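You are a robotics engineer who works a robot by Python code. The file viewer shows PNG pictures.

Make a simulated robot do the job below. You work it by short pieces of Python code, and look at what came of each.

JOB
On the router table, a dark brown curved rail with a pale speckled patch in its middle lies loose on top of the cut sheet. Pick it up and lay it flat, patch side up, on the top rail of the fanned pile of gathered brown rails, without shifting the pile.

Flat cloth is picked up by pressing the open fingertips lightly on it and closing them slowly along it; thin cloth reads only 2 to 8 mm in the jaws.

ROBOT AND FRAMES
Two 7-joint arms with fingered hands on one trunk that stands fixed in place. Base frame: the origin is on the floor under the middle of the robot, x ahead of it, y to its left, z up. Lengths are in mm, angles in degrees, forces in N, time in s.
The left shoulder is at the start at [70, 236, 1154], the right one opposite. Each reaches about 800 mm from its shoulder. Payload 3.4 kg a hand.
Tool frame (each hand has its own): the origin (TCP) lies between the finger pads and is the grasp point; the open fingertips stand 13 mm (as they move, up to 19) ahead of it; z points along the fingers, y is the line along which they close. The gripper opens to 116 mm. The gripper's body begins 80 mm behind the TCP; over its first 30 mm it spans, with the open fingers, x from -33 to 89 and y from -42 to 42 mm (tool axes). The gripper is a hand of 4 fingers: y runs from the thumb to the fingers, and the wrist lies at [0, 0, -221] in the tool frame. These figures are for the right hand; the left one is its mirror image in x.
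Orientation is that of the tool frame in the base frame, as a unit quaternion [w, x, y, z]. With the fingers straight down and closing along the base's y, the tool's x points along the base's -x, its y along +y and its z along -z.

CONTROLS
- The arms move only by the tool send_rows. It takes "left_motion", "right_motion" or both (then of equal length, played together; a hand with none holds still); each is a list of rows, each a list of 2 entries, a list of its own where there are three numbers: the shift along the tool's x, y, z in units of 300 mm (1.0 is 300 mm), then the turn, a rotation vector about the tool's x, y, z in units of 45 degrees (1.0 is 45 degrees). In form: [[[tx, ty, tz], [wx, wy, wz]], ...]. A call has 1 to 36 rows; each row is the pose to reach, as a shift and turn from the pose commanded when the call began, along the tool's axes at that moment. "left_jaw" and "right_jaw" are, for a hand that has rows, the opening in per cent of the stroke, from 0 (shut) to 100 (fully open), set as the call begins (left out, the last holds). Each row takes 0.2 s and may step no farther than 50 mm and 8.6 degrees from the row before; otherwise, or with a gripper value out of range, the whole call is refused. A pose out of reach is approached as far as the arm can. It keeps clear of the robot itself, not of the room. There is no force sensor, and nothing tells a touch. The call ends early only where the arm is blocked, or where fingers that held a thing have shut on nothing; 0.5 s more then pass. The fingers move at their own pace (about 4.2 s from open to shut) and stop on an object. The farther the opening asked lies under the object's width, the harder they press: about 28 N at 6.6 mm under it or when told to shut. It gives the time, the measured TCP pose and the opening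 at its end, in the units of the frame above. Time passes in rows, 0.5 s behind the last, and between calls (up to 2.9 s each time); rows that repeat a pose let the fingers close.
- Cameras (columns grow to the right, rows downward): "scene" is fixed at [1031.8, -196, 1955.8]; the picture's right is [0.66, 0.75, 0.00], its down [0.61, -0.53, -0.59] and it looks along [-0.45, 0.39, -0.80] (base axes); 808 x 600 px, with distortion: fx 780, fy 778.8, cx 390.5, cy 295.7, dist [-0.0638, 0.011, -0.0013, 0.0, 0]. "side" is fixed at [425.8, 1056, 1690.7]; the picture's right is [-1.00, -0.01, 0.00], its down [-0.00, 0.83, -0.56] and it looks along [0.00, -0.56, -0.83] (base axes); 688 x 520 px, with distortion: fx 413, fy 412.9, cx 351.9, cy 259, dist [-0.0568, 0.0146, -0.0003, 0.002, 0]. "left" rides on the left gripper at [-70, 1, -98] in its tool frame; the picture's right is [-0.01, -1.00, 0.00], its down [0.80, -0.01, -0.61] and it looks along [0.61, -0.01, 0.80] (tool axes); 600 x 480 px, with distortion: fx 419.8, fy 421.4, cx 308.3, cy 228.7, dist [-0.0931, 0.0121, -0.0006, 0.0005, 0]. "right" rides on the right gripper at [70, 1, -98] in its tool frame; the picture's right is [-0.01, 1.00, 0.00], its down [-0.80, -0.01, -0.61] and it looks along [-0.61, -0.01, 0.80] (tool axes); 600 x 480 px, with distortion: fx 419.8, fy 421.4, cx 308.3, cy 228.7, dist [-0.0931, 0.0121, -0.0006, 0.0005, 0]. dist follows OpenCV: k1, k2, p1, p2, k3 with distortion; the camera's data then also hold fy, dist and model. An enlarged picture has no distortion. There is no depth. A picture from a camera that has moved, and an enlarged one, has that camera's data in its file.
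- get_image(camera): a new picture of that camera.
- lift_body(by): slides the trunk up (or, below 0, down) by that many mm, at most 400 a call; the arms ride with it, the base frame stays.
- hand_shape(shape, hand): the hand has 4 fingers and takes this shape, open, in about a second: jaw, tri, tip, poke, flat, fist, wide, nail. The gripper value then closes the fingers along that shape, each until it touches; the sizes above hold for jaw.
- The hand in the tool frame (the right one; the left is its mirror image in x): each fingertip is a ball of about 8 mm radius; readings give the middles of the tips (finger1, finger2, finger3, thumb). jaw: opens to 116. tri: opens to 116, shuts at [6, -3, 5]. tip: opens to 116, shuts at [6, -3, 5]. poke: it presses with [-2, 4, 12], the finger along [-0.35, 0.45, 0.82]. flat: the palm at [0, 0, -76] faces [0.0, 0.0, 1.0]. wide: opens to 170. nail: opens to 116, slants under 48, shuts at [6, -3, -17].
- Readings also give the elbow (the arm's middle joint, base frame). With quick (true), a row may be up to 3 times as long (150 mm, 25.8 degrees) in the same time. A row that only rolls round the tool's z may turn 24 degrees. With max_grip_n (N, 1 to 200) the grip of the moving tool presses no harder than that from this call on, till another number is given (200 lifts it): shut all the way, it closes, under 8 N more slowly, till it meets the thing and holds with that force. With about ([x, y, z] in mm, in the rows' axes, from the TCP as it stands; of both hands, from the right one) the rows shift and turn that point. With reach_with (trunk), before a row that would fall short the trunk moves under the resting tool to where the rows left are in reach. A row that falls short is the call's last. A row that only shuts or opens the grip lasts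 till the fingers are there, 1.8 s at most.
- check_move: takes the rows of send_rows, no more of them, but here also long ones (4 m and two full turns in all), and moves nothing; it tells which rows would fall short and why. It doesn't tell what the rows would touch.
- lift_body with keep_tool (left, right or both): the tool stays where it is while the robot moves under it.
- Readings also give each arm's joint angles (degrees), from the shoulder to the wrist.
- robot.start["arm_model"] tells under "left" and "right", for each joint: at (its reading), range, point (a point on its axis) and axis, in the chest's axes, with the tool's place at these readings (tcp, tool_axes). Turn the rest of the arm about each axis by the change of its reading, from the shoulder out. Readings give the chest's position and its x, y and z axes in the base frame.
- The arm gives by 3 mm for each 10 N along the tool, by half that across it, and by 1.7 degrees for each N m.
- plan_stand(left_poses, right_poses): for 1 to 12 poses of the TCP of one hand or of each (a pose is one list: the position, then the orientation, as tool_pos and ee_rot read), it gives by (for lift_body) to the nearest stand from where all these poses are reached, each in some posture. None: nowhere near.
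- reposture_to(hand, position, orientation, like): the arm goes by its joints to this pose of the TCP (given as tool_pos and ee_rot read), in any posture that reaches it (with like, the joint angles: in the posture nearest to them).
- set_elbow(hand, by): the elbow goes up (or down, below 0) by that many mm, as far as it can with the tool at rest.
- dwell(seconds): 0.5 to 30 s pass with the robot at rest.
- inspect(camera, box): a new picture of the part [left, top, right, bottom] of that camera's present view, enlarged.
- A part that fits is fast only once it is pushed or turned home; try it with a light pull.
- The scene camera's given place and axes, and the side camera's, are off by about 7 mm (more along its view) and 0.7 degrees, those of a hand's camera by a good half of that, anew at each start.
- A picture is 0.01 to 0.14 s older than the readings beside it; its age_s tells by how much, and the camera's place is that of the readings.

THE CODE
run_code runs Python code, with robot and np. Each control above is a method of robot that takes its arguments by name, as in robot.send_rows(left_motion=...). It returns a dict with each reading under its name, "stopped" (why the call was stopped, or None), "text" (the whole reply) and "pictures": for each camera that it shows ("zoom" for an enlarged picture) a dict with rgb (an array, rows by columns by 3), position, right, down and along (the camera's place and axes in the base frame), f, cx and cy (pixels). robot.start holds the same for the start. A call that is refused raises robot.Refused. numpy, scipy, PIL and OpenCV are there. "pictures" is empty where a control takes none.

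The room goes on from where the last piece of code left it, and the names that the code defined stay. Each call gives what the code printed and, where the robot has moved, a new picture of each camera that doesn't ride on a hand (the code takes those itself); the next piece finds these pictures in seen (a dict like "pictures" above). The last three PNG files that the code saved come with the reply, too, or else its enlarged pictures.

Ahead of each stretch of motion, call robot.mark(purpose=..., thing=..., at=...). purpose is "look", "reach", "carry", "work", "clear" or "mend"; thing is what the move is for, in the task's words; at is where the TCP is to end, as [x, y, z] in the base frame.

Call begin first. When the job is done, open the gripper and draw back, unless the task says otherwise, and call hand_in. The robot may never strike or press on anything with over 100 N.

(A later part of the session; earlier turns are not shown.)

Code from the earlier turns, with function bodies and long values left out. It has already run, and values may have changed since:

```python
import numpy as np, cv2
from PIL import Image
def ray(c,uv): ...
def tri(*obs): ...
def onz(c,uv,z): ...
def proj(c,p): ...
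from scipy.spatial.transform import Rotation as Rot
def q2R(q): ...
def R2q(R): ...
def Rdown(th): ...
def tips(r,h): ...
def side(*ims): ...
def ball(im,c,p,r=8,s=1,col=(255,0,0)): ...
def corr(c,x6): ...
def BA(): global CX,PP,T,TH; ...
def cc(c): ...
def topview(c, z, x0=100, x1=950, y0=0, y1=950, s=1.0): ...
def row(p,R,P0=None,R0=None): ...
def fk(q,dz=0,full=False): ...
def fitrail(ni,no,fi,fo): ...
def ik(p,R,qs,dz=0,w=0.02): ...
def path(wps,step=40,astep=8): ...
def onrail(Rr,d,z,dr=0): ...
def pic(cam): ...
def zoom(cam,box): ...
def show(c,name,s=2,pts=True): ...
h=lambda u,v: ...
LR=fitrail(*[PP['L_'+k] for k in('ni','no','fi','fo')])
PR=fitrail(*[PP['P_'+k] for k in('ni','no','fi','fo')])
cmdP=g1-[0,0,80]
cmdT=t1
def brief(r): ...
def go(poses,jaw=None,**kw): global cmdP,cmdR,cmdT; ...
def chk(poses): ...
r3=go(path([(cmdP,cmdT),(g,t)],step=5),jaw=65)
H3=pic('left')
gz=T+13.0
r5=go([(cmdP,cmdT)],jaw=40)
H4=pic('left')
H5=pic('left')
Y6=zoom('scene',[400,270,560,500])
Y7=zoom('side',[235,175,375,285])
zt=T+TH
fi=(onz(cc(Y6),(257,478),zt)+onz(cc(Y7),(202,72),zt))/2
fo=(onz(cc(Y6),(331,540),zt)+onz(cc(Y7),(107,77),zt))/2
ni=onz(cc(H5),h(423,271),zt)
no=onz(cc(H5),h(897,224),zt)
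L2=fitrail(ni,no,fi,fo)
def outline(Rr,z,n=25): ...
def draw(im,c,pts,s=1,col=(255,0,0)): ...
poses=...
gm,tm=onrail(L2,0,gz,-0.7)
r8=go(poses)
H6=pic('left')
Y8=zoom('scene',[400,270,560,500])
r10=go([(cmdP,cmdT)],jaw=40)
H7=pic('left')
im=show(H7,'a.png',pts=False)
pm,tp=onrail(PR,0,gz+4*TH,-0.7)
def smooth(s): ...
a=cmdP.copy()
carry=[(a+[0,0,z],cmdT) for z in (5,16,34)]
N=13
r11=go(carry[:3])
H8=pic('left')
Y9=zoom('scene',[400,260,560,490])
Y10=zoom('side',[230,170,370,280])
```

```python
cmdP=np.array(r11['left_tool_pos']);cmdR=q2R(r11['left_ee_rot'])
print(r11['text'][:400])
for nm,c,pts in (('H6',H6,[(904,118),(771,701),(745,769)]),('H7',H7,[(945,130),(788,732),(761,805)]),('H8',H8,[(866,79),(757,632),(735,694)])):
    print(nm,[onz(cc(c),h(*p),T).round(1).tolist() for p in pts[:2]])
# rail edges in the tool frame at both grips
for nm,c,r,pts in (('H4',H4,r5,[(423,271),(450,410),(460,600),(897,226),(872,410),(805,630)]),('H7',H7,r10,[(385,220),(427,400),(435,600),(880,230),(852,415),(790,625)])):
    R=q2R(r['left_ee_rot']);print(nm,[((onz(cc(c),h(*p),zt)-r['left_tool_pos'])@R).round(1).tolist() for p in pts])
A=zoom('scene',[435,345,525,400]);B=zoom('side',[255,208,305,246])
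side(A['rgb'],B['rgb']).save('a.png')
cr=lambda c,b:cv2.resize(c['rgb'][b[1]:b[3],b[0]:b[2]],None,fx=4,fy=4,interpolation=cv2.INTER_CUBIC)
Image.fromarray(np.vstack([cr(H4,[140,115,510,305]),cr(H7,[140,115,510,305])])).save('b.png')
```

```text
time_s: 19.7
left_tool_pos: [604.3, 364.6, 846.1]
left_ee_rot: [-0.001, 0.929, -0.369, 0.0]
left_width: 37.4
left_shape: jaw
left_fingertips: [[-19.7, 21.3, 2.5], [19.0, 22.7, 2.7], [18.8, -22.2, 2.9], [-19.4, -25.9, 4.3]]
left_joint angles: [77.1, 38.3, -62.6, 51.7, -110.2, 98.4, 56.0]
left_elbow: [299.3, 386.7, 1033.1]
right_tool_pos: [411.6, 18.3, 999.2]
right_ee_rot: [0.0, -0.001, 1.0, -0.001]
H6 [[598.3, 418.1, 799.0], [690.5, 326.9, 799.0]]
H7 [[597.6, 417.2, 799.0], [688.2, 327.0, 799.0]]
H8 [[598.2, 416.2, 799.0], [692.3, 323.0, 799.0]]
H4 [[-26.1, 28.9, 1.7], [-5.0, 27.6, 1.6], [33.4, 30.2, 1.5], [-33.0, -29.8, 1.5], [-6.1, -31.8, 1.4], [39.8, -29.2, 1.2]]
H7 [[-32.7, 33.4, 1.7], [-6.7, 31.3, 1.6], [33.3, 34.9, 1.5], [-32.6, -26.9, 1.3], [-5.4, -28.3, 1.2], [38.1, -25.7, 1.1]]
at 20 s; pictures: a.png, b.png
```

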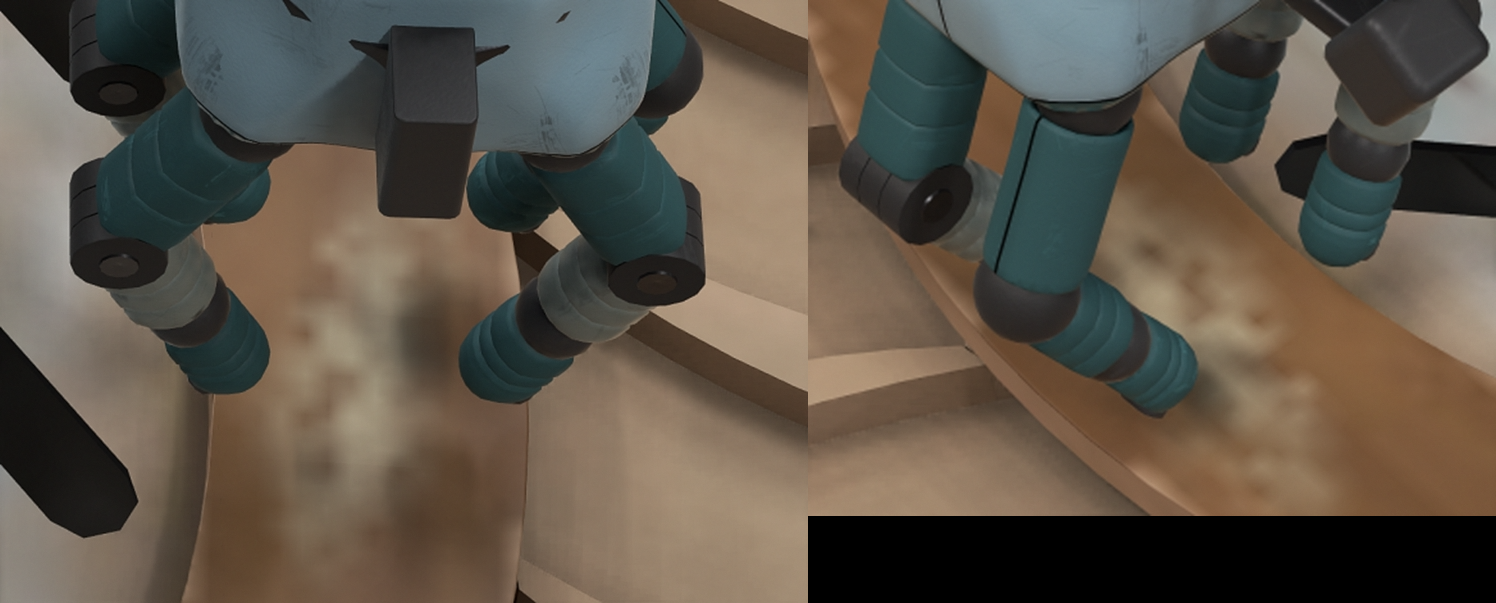

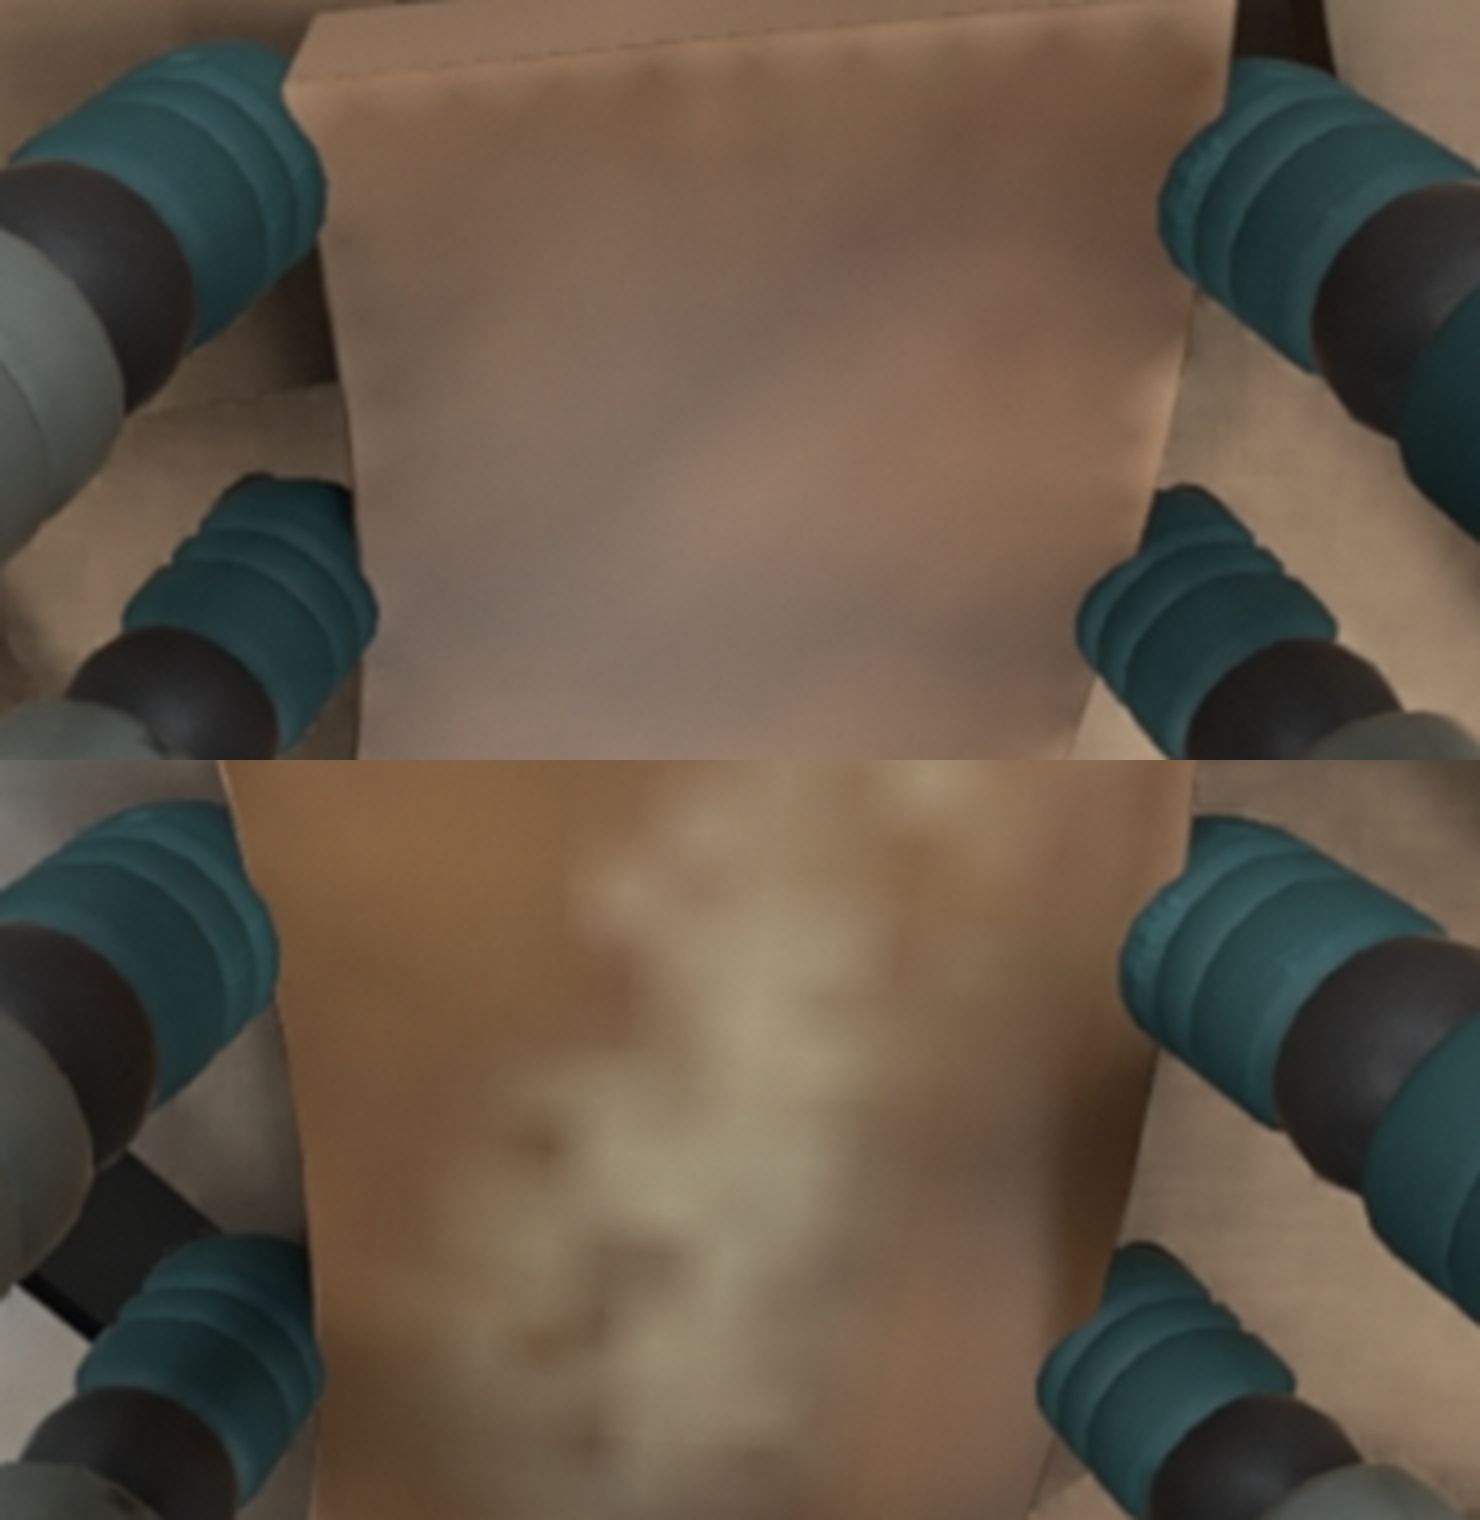

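```python
ni=(onz(cc(Y9),(264,132),zt)+onz(cc(Y10),(1357-808,350),zt))/2;no=(onz(cc(Y9),(328,87),zt)+onz(cc(Y10),(1354-808,437),zt))/2
fi=onz(cc(Y9),(266,505),zt);fo=(onz(cc(Y9),(341,565),zt)+onz(cc(Y10),(931-808,106),zt))/2
print(ni,no,fi,fo,onz(cc(H8),h(356,772),zt),onz(cc(H8),h(523,846),zt))
L3=fitrail(ni,no,fi,fo);print(L3)
print('slot',[onz(cc(H6),h(*p),T) for p in ((340,387),(412,448),(428,483))])
TILT=1.0
def Rt(th): return Rdown(th)@Rot.from_euler('x',-TILT,degrees=True).as_matrix()
print('inner/outer tip z',(Rt(227)@np.array([[0,35,5],[0,-35,5.]]).T)[2])
def go(poses,jaw=None,**kw):
    global cmdP,cmdR,cmdT
    a=dict(left_motion=[row(p,Rt(t)) for p,t in poses],**kw)
    if jaw is not None:a['left_jaw']=jaw
    r=robot.send_rows(**a)
    cmdP=np.array(poses[-1][0],float);cmdT=poses[-1][1];cmdR=Rt(cmdT);brief(r)
    if r['stopped']: cmdP=np.array(r['left_tool_pos']);cmdR=q2R(r['left_ee_rot'])
    return r
def chk(poses): print(robot.check_move(left_motion=[row(p,Rt(t)) for p,t in poses])['text'])
DG=1.0
gm,tm=onrail(L3,DG,812.6,-1.7);print(gm,tm)
robot.mark(purpose='mend',thing='dark brown curved rail (grip its middle again after it slipped)',at=gm.tolist())
r12=go(path([(cmdP,cmdT),(np.r_[gm[:2],828],tm)],step=4),jaw=57)
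H9=pic('left');im=show(H9,'a.png',pts=False);draw(im,H9,outline(L3,zt),2);Image.fromarray(im).save('a.png')
```

```text
[443.6 402.1 810.8] [444.4 462.5 810.8] [653.1 209.7 810.8] [711.4 216.5 810.8] [652.2 211.4 810.8] [711.7 216.8 810.8]
{'C': array([438.3, 187. ]), 'ang': np.float64(47.378198488201676), 'half': np.float64(41.28940181422715), 'rm': np.float64(245.33298223773613), 'w': np.float64(59.561476410529764), 'mid': array([604.4, 367.6])}
slot [array([571.7, 323.7, 799. ]), array([588.3, 322.8, 799. ]), array([595.4, 318.7, 799. ])]
inner/outer tip z [-4.4 -5.6]
[600.1 369.2 812.6] 228.3781984882017
stopped None | t 21.3 | pos [598.1, 368.4, 829.1] cmd [600.1 369.2 828. ] | yaw 228.31 z-axis [-0.94, -0.87] | w 65.0
 tips [[-18.9, 41.2, 4.0], [18.5, 40.9, 4.7], [19.3, -41.4, 6.2], [-19.1, -40.9, 4.3]] 
 base [[556.5, 350.1, 826.1], [584.6, 325.5, 825.3], [639.9, 386.4, 821.9], [611.0, 411.6, 823.9]] 
 q [75.3, 38.7, -62.4, 50.7, -109.6, 97.1, 56.4] chest [4.4, 0.2, 1072.4]
at 21 s; pictures: scene, side, a.png
```

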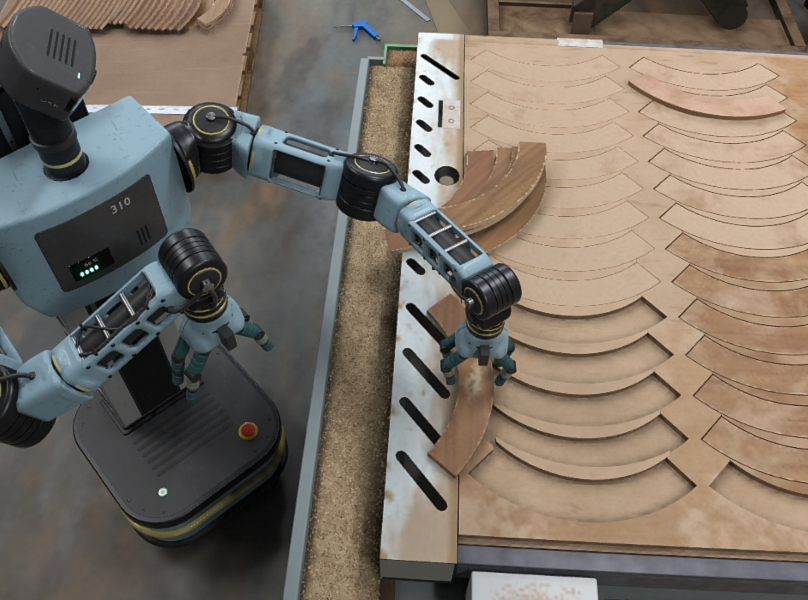

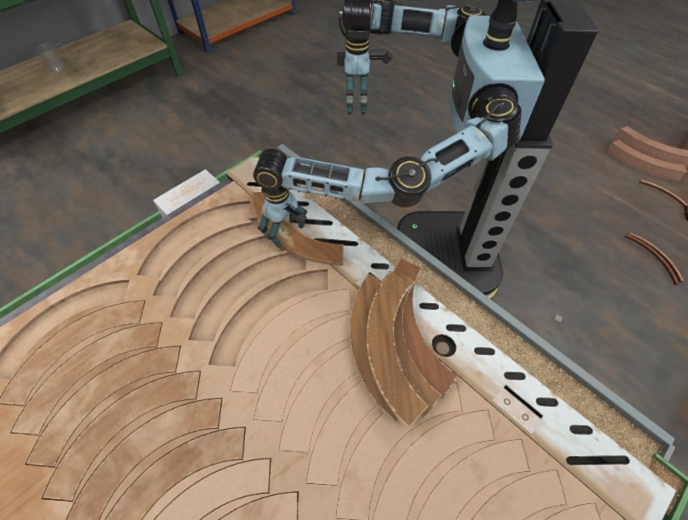

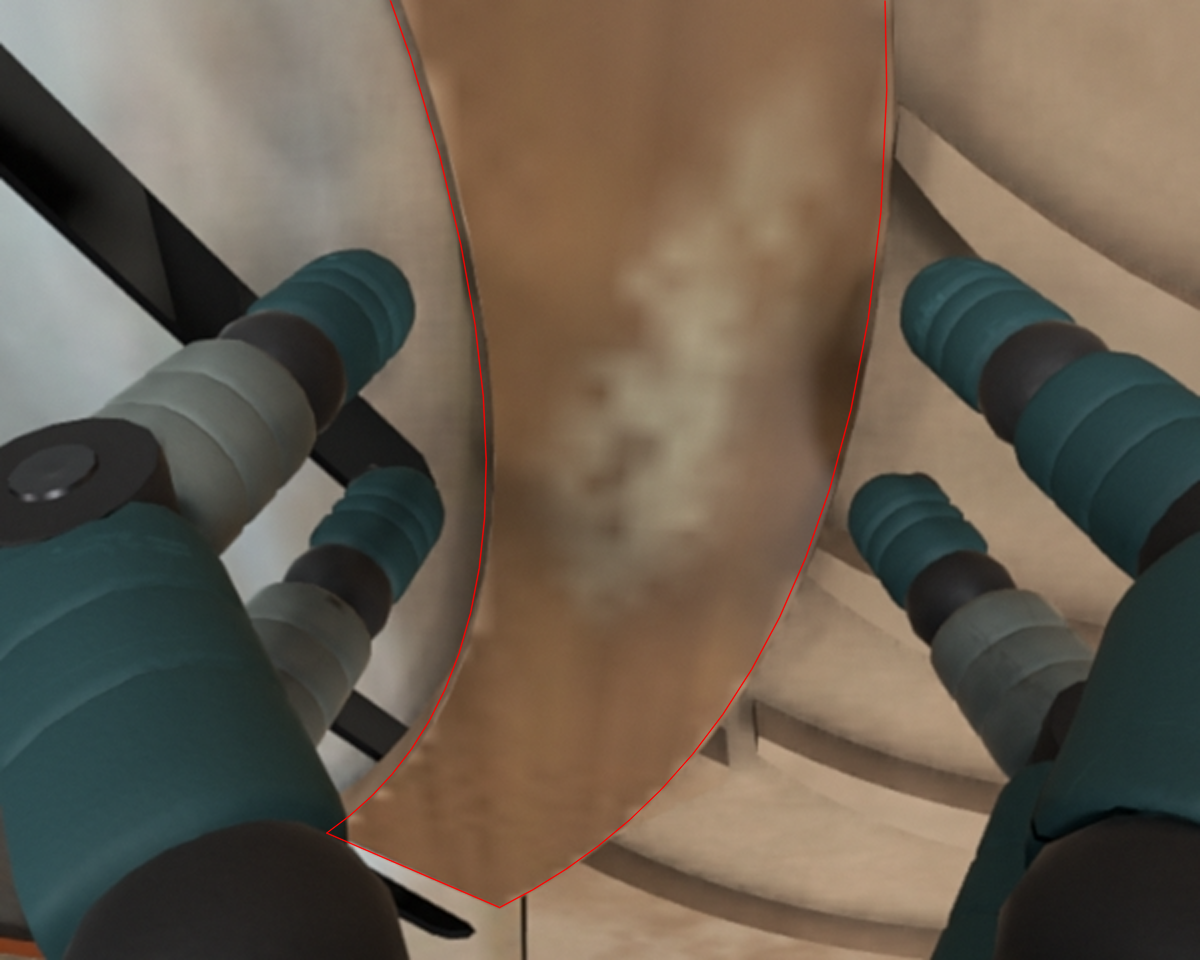

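```python
from scipy.ndimage import map_coordinates,gaussian_filter
def edges(c,r,Rr,ds=np.arange(-2.5,14,0.5),z=None,span=7):
    z=zt if z is None else z
    k=cc(c);im=c['rgb'].astype(float);R=q2R(r['left_ee_rot']);out={}
    lab=cv2.cvtColor(c['rgb'],cv2.COLOR_RGB2LAB).astype(float)
    for sg in (-1,1):
        o=[]
        for d in ds:
            dr=np.arange(-span,span,0.1)
            pts=np.array([onrail(Rr,d,z,sg*Rr['w']/2+x)[0] for x in dr]);uv=proj(k,pts)
            o.append(np.stack([map_coordinates(im[...,ch],[uv[:,1],uv[:,0]],order=1,mode='nearest') for ch in range(3)],-1))
        out[sg]=np.array(o)
    return out
rowsim=[]
for c,r,Rr,ds in ((H3,r3,LR,np.arange(25,41,.1)),(H4,r5,LR,np.arange(25,41,.1)),(H6,r8,L2,np.arange(-3,13,.1)),(H7,r10,L2,np.arange(-3,13,.1)),(H9,r12,L3,np.arange(-3,13,.1))):
    e=edges(c,r,Rr,ds);im=np.hstack([e[-1],e[1]]).astype(np.uint8);im=cv2.resize(im,None,fx=4,fy=1,interpolation=cv2.INTER_LINEAR)
    for x in range(0,28): cv2.line(im,(x*40+2,0),(x*40+2,20 if x%14==7 else 8),(255,0,0),1)
    rowsim.append(im)
Image.fromarray(np.vstack(rowsim)).save('a.png')
R=q2R(r12['left_ee_rot']);print([((onz(cc(H9),h(*p),zt)-r12['left_tool_pos'])@R).round(1).tolist() for p in ((472,250),(490,370),(493,480),(880,250),(864,370),(836,480))])
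```

```text
[[-20.1, 25.3, 18.9], [-0.0, 24.2, 18.8], [22.1, 25.5, 18.8], [-21.5, -33.3, 17.6], [-1.6, -34.6, 17.5], [20.4, -33.9, 17.5]]
at 21 s; pictures: a.png
```

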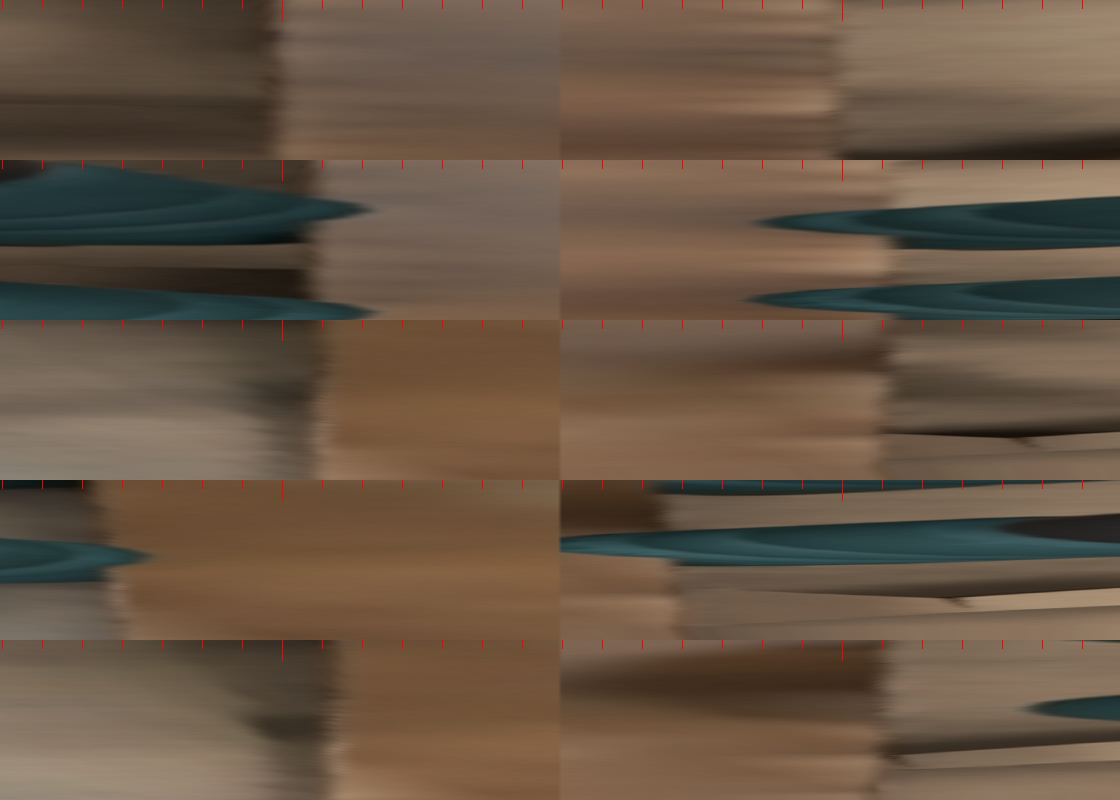

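```python
gm,tm=onrail(L3,DG,811.3,-1.7+2.8)
r13=go([(np.r_[gm[:2],z],tm) for z in (825,820,815.5,812.5,811.3)])
H10=pic('left');im=show(H10,'a.png',pts=False);draw(im,H10,outline(L3,zt),2);Image.fromarray(im).save('a.png')
def strips(items,name):
    out=[]
    for c,r,Rr,z in items:
        e=edges(c,r,Rr,np.arange(-3,13,.1),z);im=np.hstack([e[-1],e[1]]).astype(np.uint8);im=cv2.resize(im,None,fx=4,fy=1,interpolation=cv2.INTER_LINEAR)
        for x in range(0,28): cv2.line(im,(x*40+2,0),(x*40+2,20 if x%14==7 else 8),(255,0,0),1)
        out.append(im)
    Image.fromarray(np.vstack(out)).save(name)
strips([(H9,r12,L3,zt),(H10,r13,L3,zt)],'b.png')
side(zoom('scene',[430,350,520,410])['rgb'],zoom('side',[255,215,305,253])['rgb']).save('c.png')
```

```text
stopped None | t 22.6 | pos [601.2, 372.3, 814.2] cmd [602.  371.3 811.3] | yaw 228.17 z-axis [-0.86, -0.65] | w 65.1
 tips [[-18.9, 41.2, 4.0], [18.5, 40.9, 4.7], [19.3, -41.4, 6.2], [-19.9, -42.5, 3.8]] 
 base [[559.6, 354.2, 811.0], [587.6, 329.4, 810.2], [643.1, 390.2, 807.2], [614.7, 417.2, 809.7]] 
 q [74.2, 38.0, -62.8, 48.9, -109.9, 95.1, 55.4] chest [3.0, 0.9, 1073.7]
at 23 s; pictures: scene, side, a.png, b.png, c.png
```

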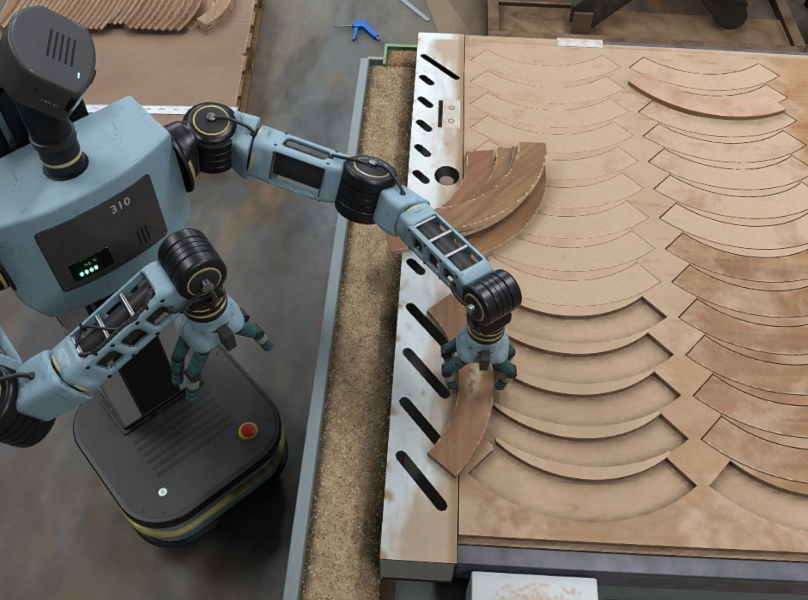

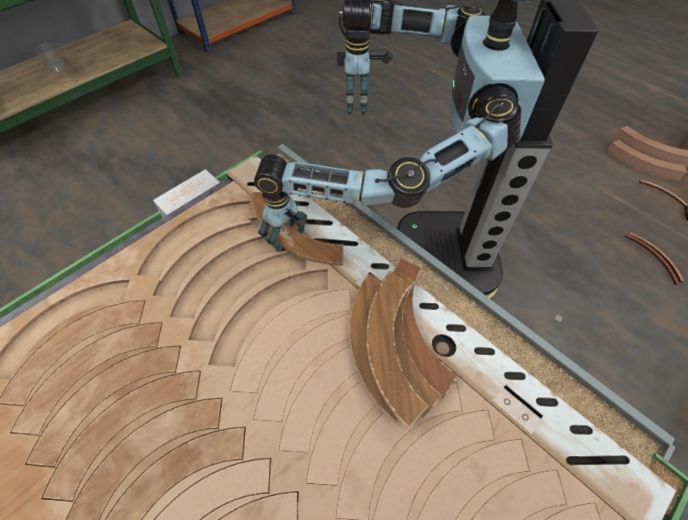

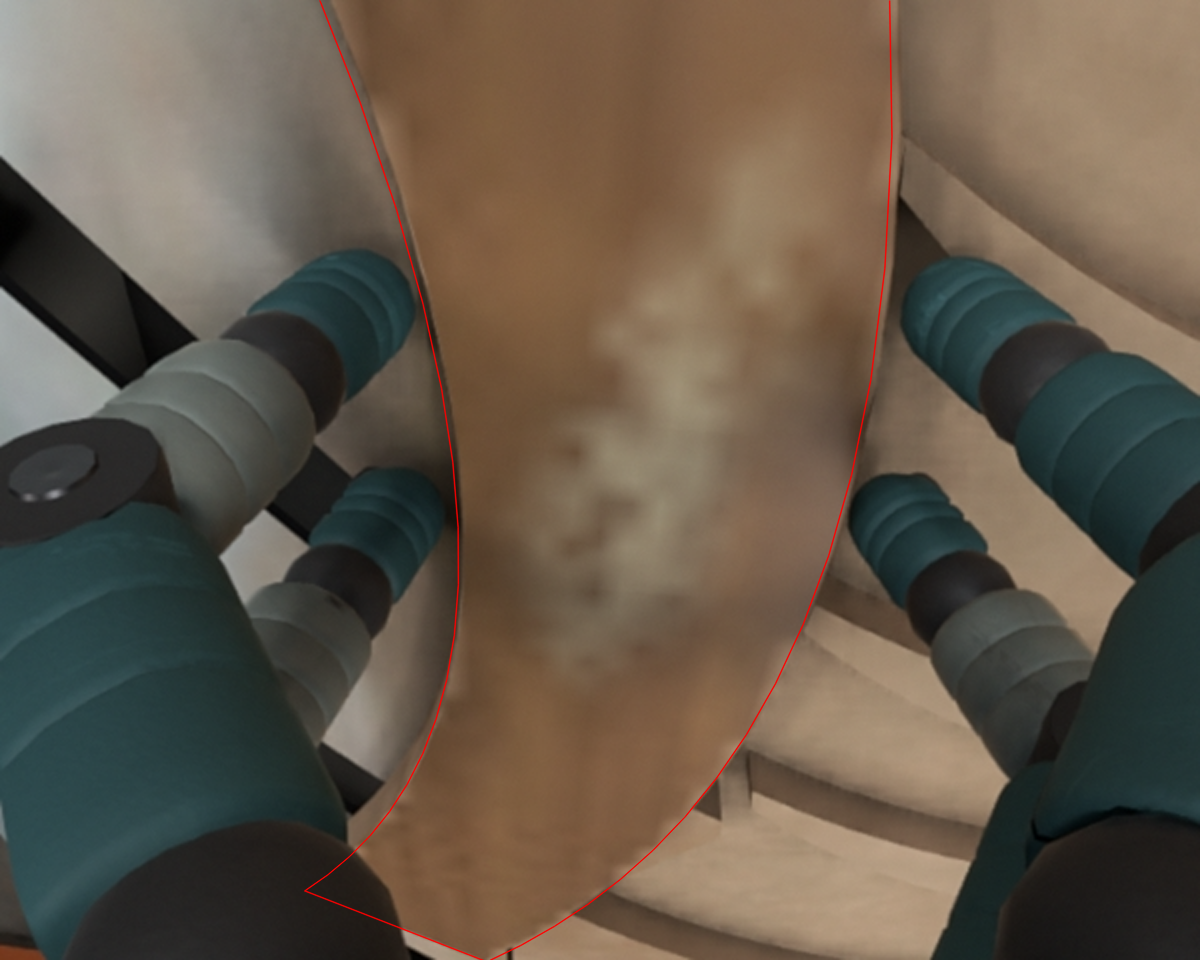

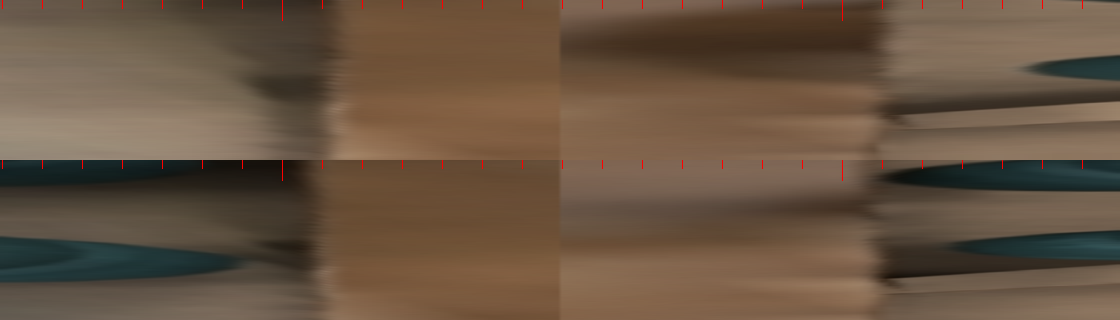

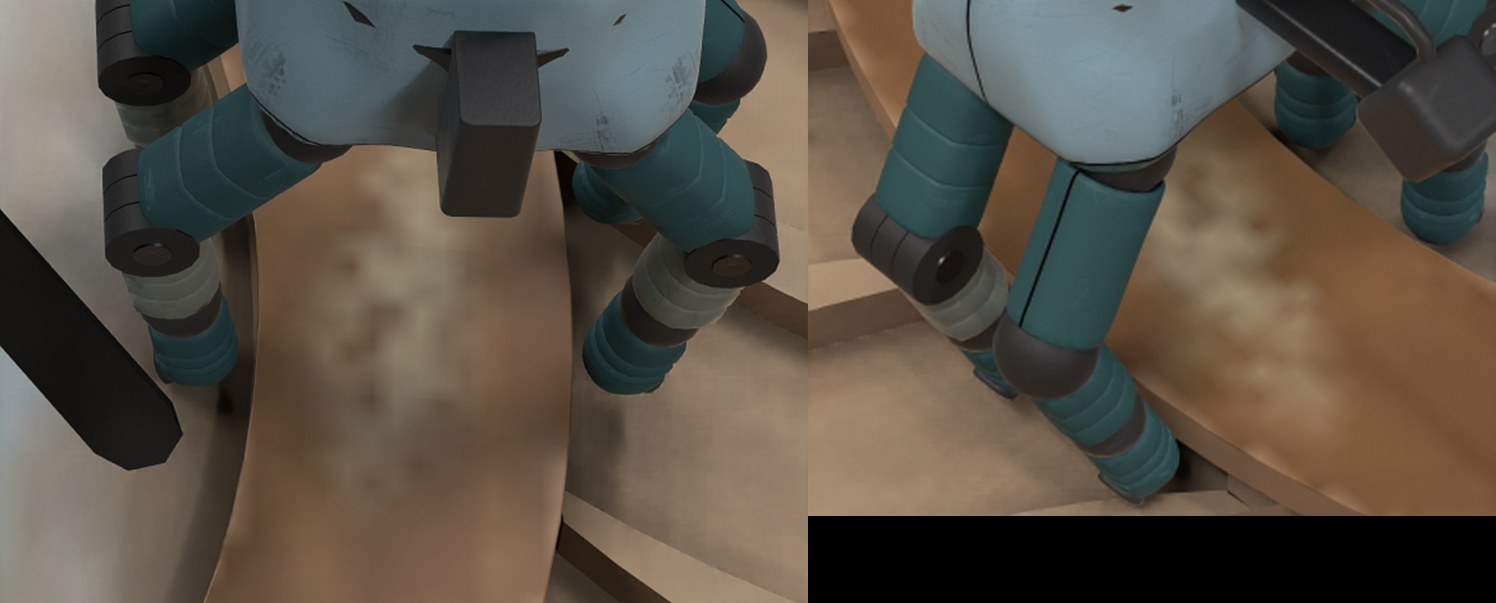

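```python
DG=-0.05
gm,tm=onrail(L3,DG,809.6,-1.7+2.4)
r14=go([(np.r_[gm[:2],811.3],tm),(np.r_[gm[:2],810.6],tm),(gm,tm)],jaw=51.5,max_grip_n=15)
H11=pic('left');im=show(H11,'a.png',pts=False);draw(im,H11,outline(L3,zt),2);Image.fromarray(im).save('a.png')
strips([(H10,r13,L3,zt),(H11,r14,L3,zt)],'b.png')
side(zoom('scene',[430,350,520,410])['rgb'],zoom('side',[255,215,305,253])['rgb']).save('c.png')
```

```text
stopped None | t 23.7 | pos [602.6, 367.1, 812.7] cmd [605.  367.9 809.6] | yaw 227.18 z-axis [-1.04, -1.07] | w 61.2
 tips [[-18.3, 37.3, 5.3], [19.1, 37.1, 5.1], [19.1, -38.6, 5.1], [-19.0, -38.8, 4.7]] 
 base [[563.7, 352.1, 808.4], [591.3, 326.8, 808.6], [642.7, 382.3, 806.6], [614.9, 408.4, 807.0]] 
 q [74.7, 36.6, -63.0, 46.9, -110.0, 94.8, 53.8] chest [2.5, 0.9, 1073.7]
at 24 s; pictures: scene, side, a.png, b.png, c.png
```

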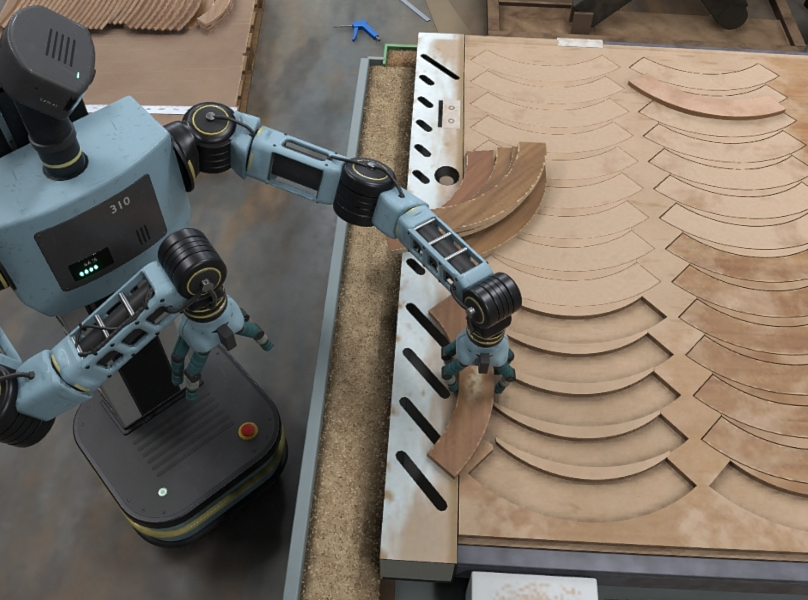

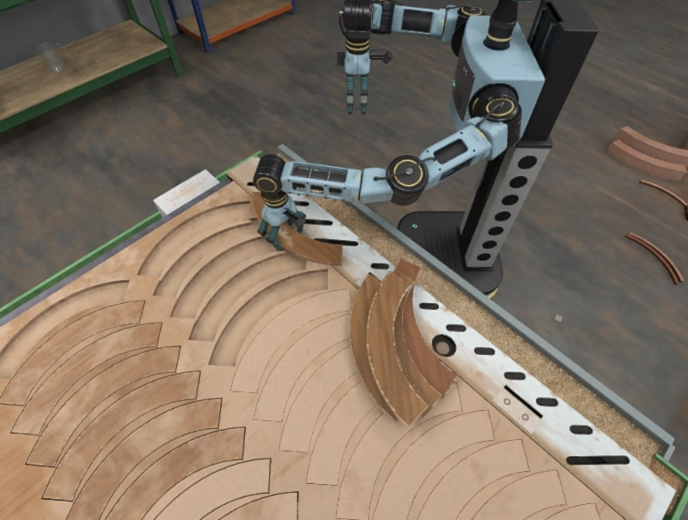

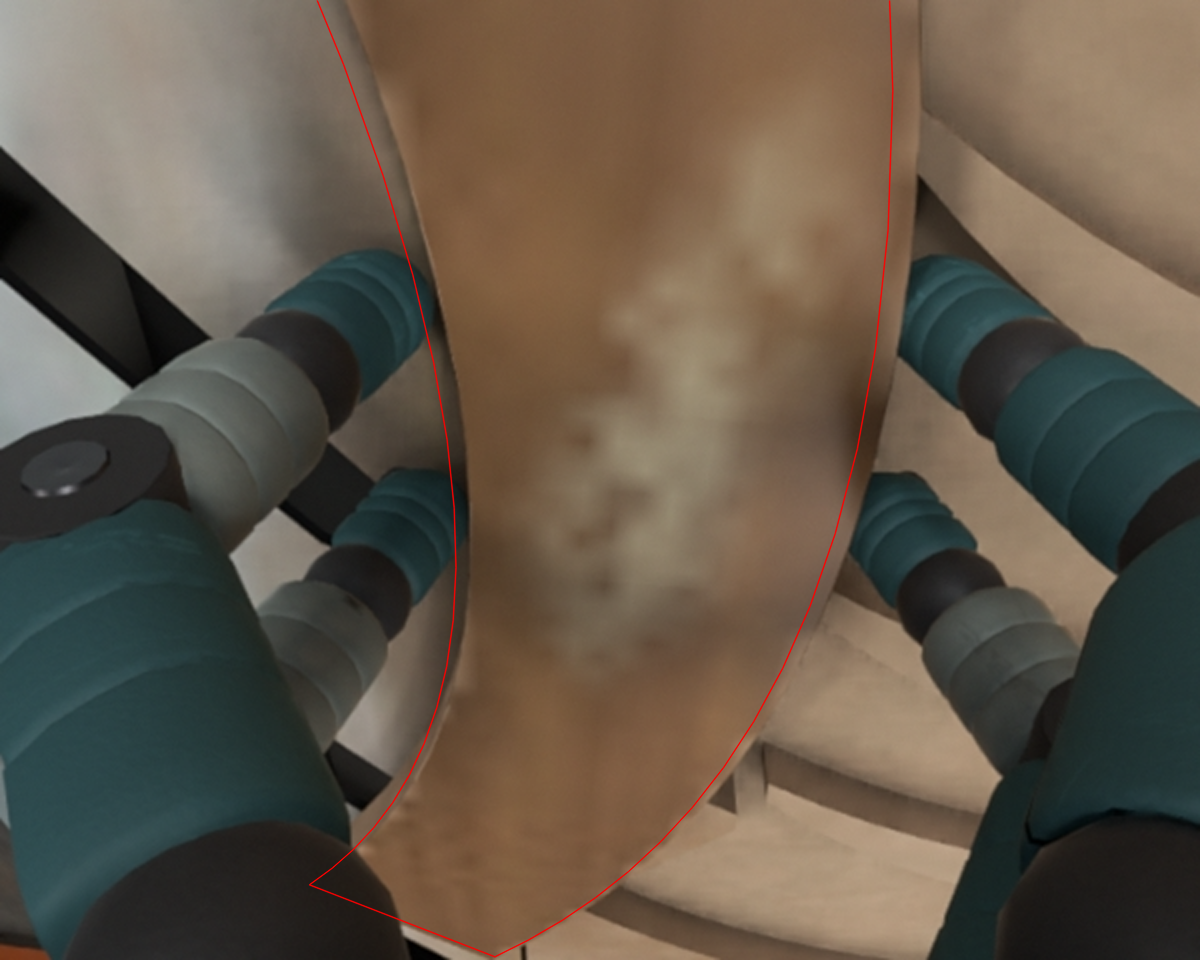

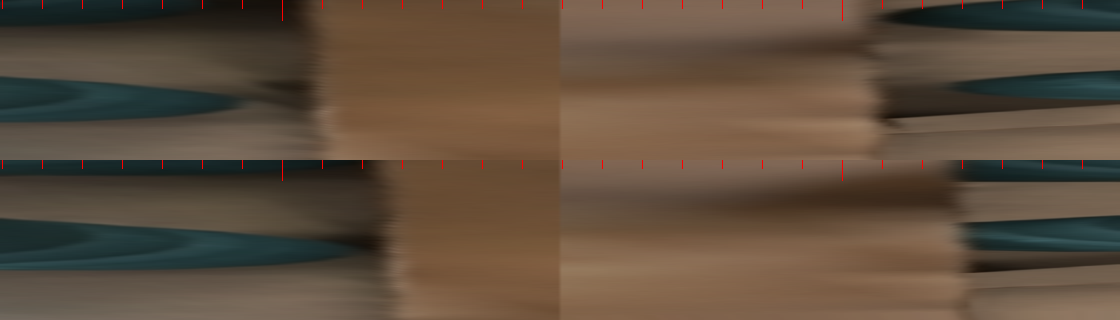

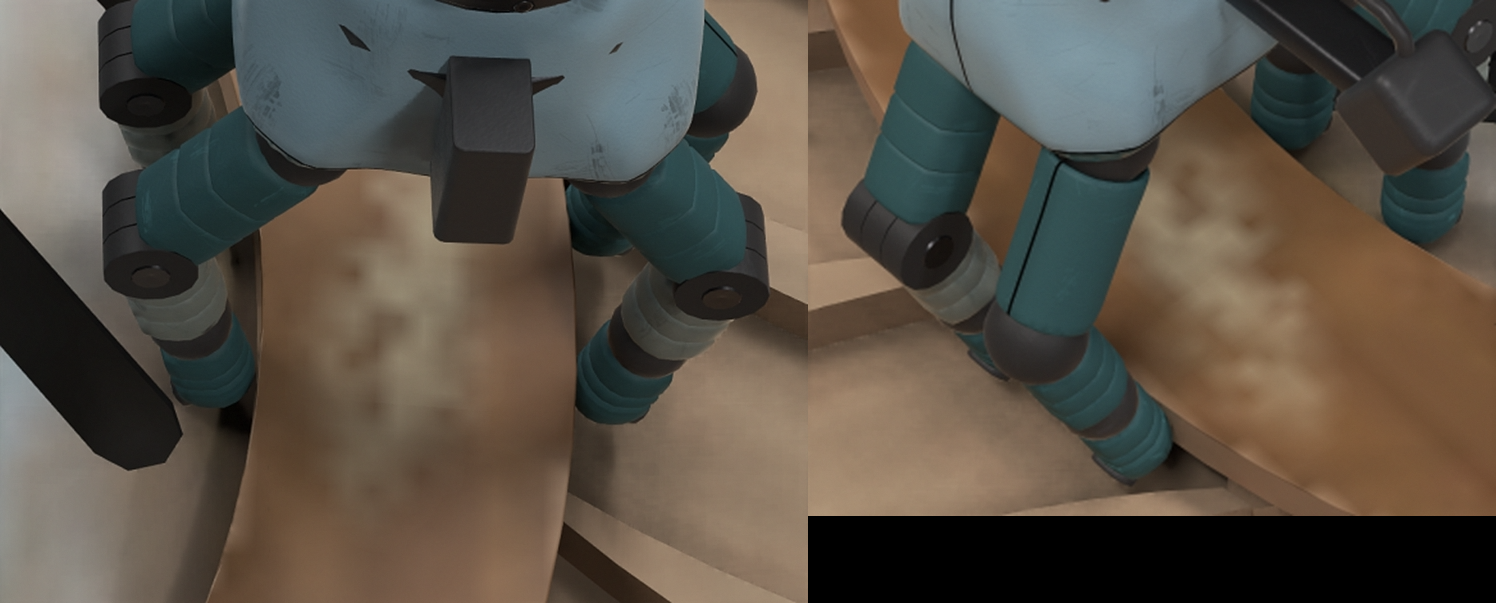

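```python
r15=go([(cmdP,cmdT)],jaw=40,max_grip_n=15)
H12=pic('left')
show(H12,'a.png',pts=False)
strips([(H11,r14,L3,zt),(H12,r15,L3,zt)],'b.png')
Y12=zoom('scene',[400,260,560,490])
```

```text
stopped None | t 24.7 | pos [603.1, 367.6, 811.5] cmd [605.  367.9 809.6] | yaw 227.08 z-axis [-1.1, -0.92] | w 53.4
 tips [[-19.8, 37.8, 4.3], [19.7, 35.9, 3.4], [19.5, -33.7, 5.1], [-18.4, -33.3, 3.8]] 
 base [[562.8, 353.3, 808.2], [593.0, 327.8, 808.9], [640.2, 378.9, 805.5], [612.2, 404.4, 806.9]] 
 q [74.7, 36.5, -63.1, 46.7, -109.9, 95.0, 53.7] chest [2.7, 0.8, 1072.1]
at 25 s; pictures: scene, side, a.png, b.png
```

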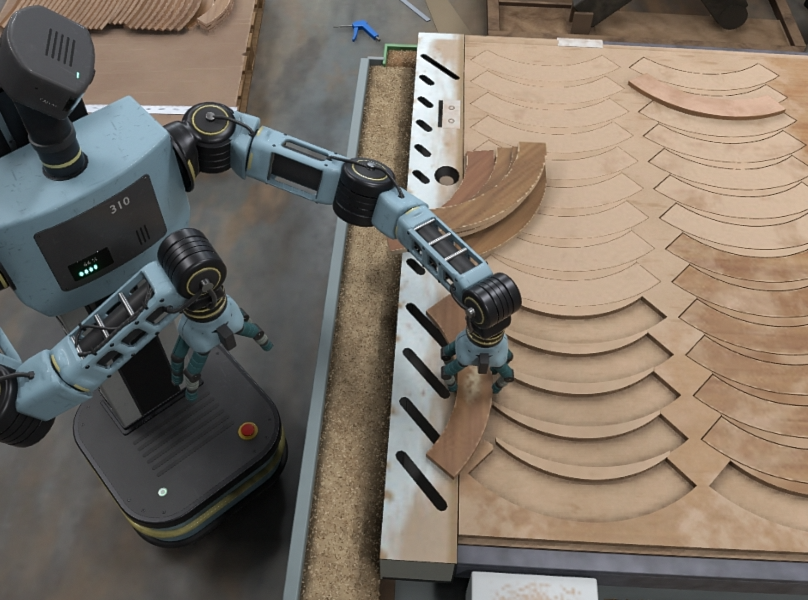

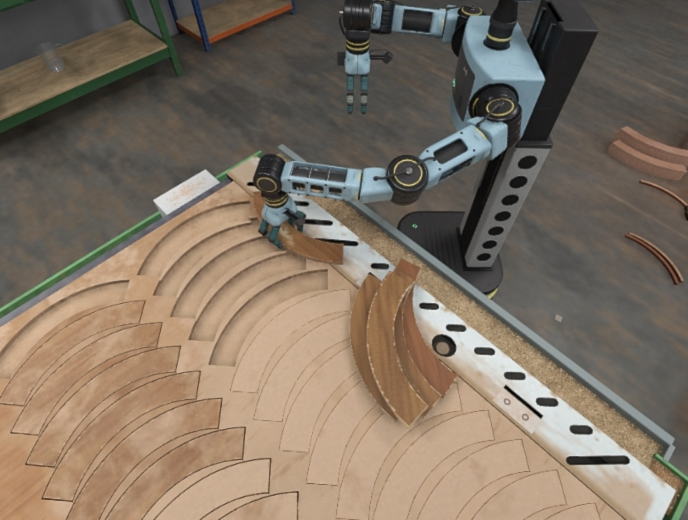

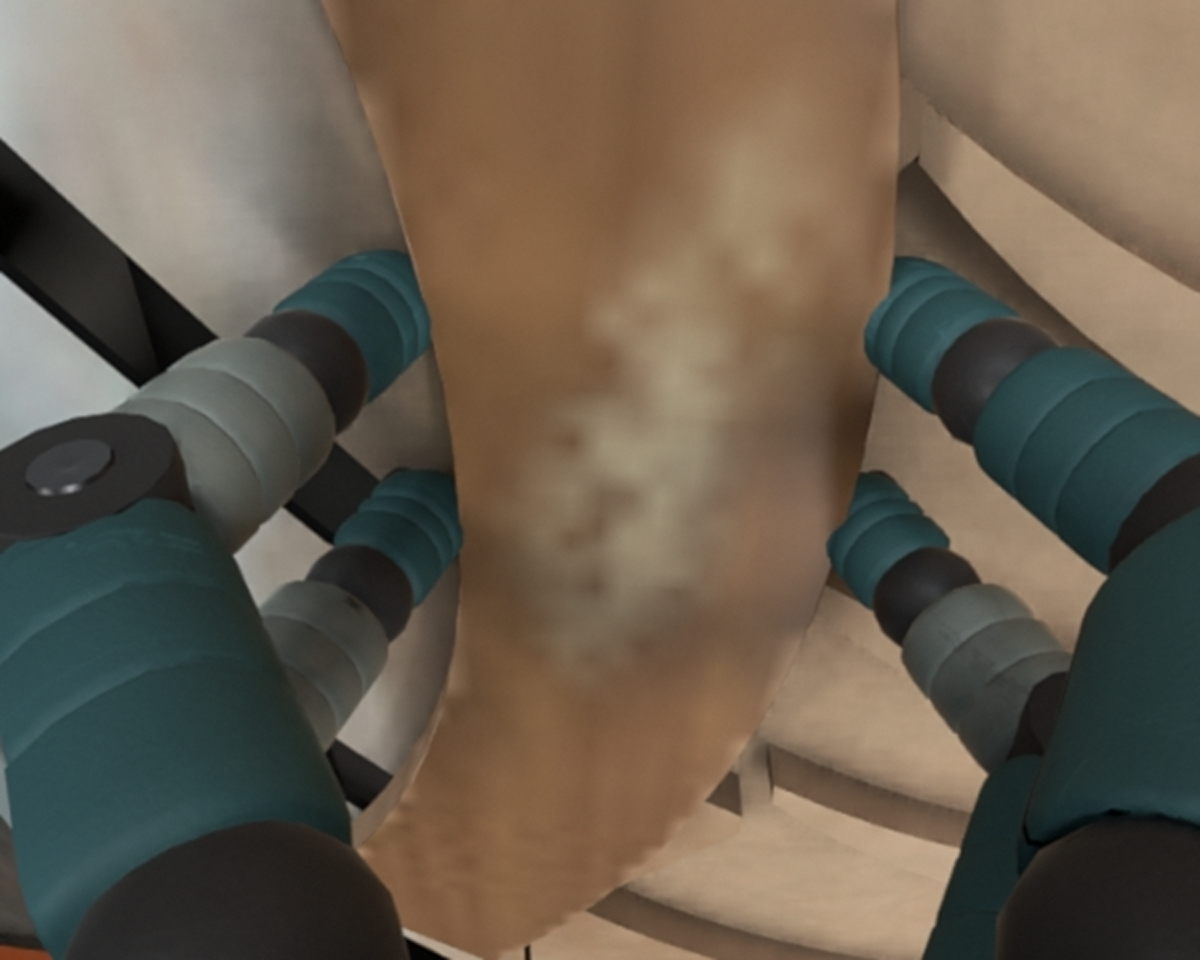

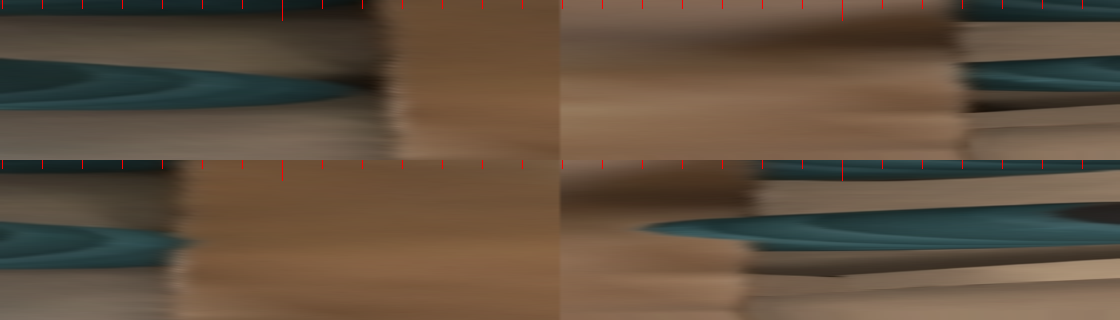

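```python
robot.mark(purpose='carry',thing='dark brown curved rail, onto the top rail of the fanned pile',at=pm.tolist())
gP=cmdP.copy()
r16=go([(gP+[0,0,z],cmdT) for z in (1,2.5,4.5,7)])
H13=pic('left')
show(H13,'a.png',pts=False)
def reg(a,b):
    A=cv2.GaussianBlur(cv2.cvtColor(a['rgb'],cv2.COLOR_RGB2GRAY).astype(np.float32),(0,0),1.5);B=cv2.GaussianBlur(cv2.cvtColor(b['rgb'],cv2.COLOR_RGB2GRAY).astype(np.float32),(0,0),1.5)
    A-=cv2.GaussianBlur(A,(0,0),8);B-=cv2.GaussianBlur(B,(0,0),8)
    for (u,v) in ((375,110),(335,175),(290,240),(295,305)):
        t=A[v-22:v+22,u-22:u+22];m=cv2.matchTemplate(B[v-42:v+42,u-42:u+42],t,cv2.TM_CCOEFF_NORMED)
        m=cv2.resize(m,None,fx=9,fy=9,interpolation=cv2.INTER_CUBIC);_,s,_,l=cv2.minMaxLoc(m);print((u,v),np.round((np.array(l)-4)/9-20,1),round(s,2),end='; ')
    print()
reg(H12,H13)
Y13=zoom('scene',[400,260,560,490]);side(Y12['rgb'][:,150:600],Y13['rgb'][:,150:600]).save('b.png')
```

```text
stopped None | t 26.0 | pos [603.1, 368.6, 816.3] cmd [605.  367.9 816.6] | yaw 227.19 z-axis [-0.83, -0.54] | w 53.8
 tips [[-19.8, 37.8, 4.3], [19.7, 35.9, 3.4], [19.5, -33.7, 5.1], [-18.8, -34.3, 4.4]] 
 base [[562.8, 354.3, 812.7], [593.1, 328.8, 813.4], [640.2, 380.0, 810.6], [612.6, 406.5, 811.4]] 
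 q [74.9, 37.1, -63.1, 48.1, -110.1, 95.3, 54.6] chest [4.5, 0.8, 1073.5]
(375, 110) [0.7 0.4] 0.99; (335, 175) [1.1 0.3] 0.99; (290, 240) [ 0.6 -0.2] 1.0; (295, 305) [ 0.4 -0.3] 1.0;
at 26 s; pictures: scene, side, a.png, b.png
```

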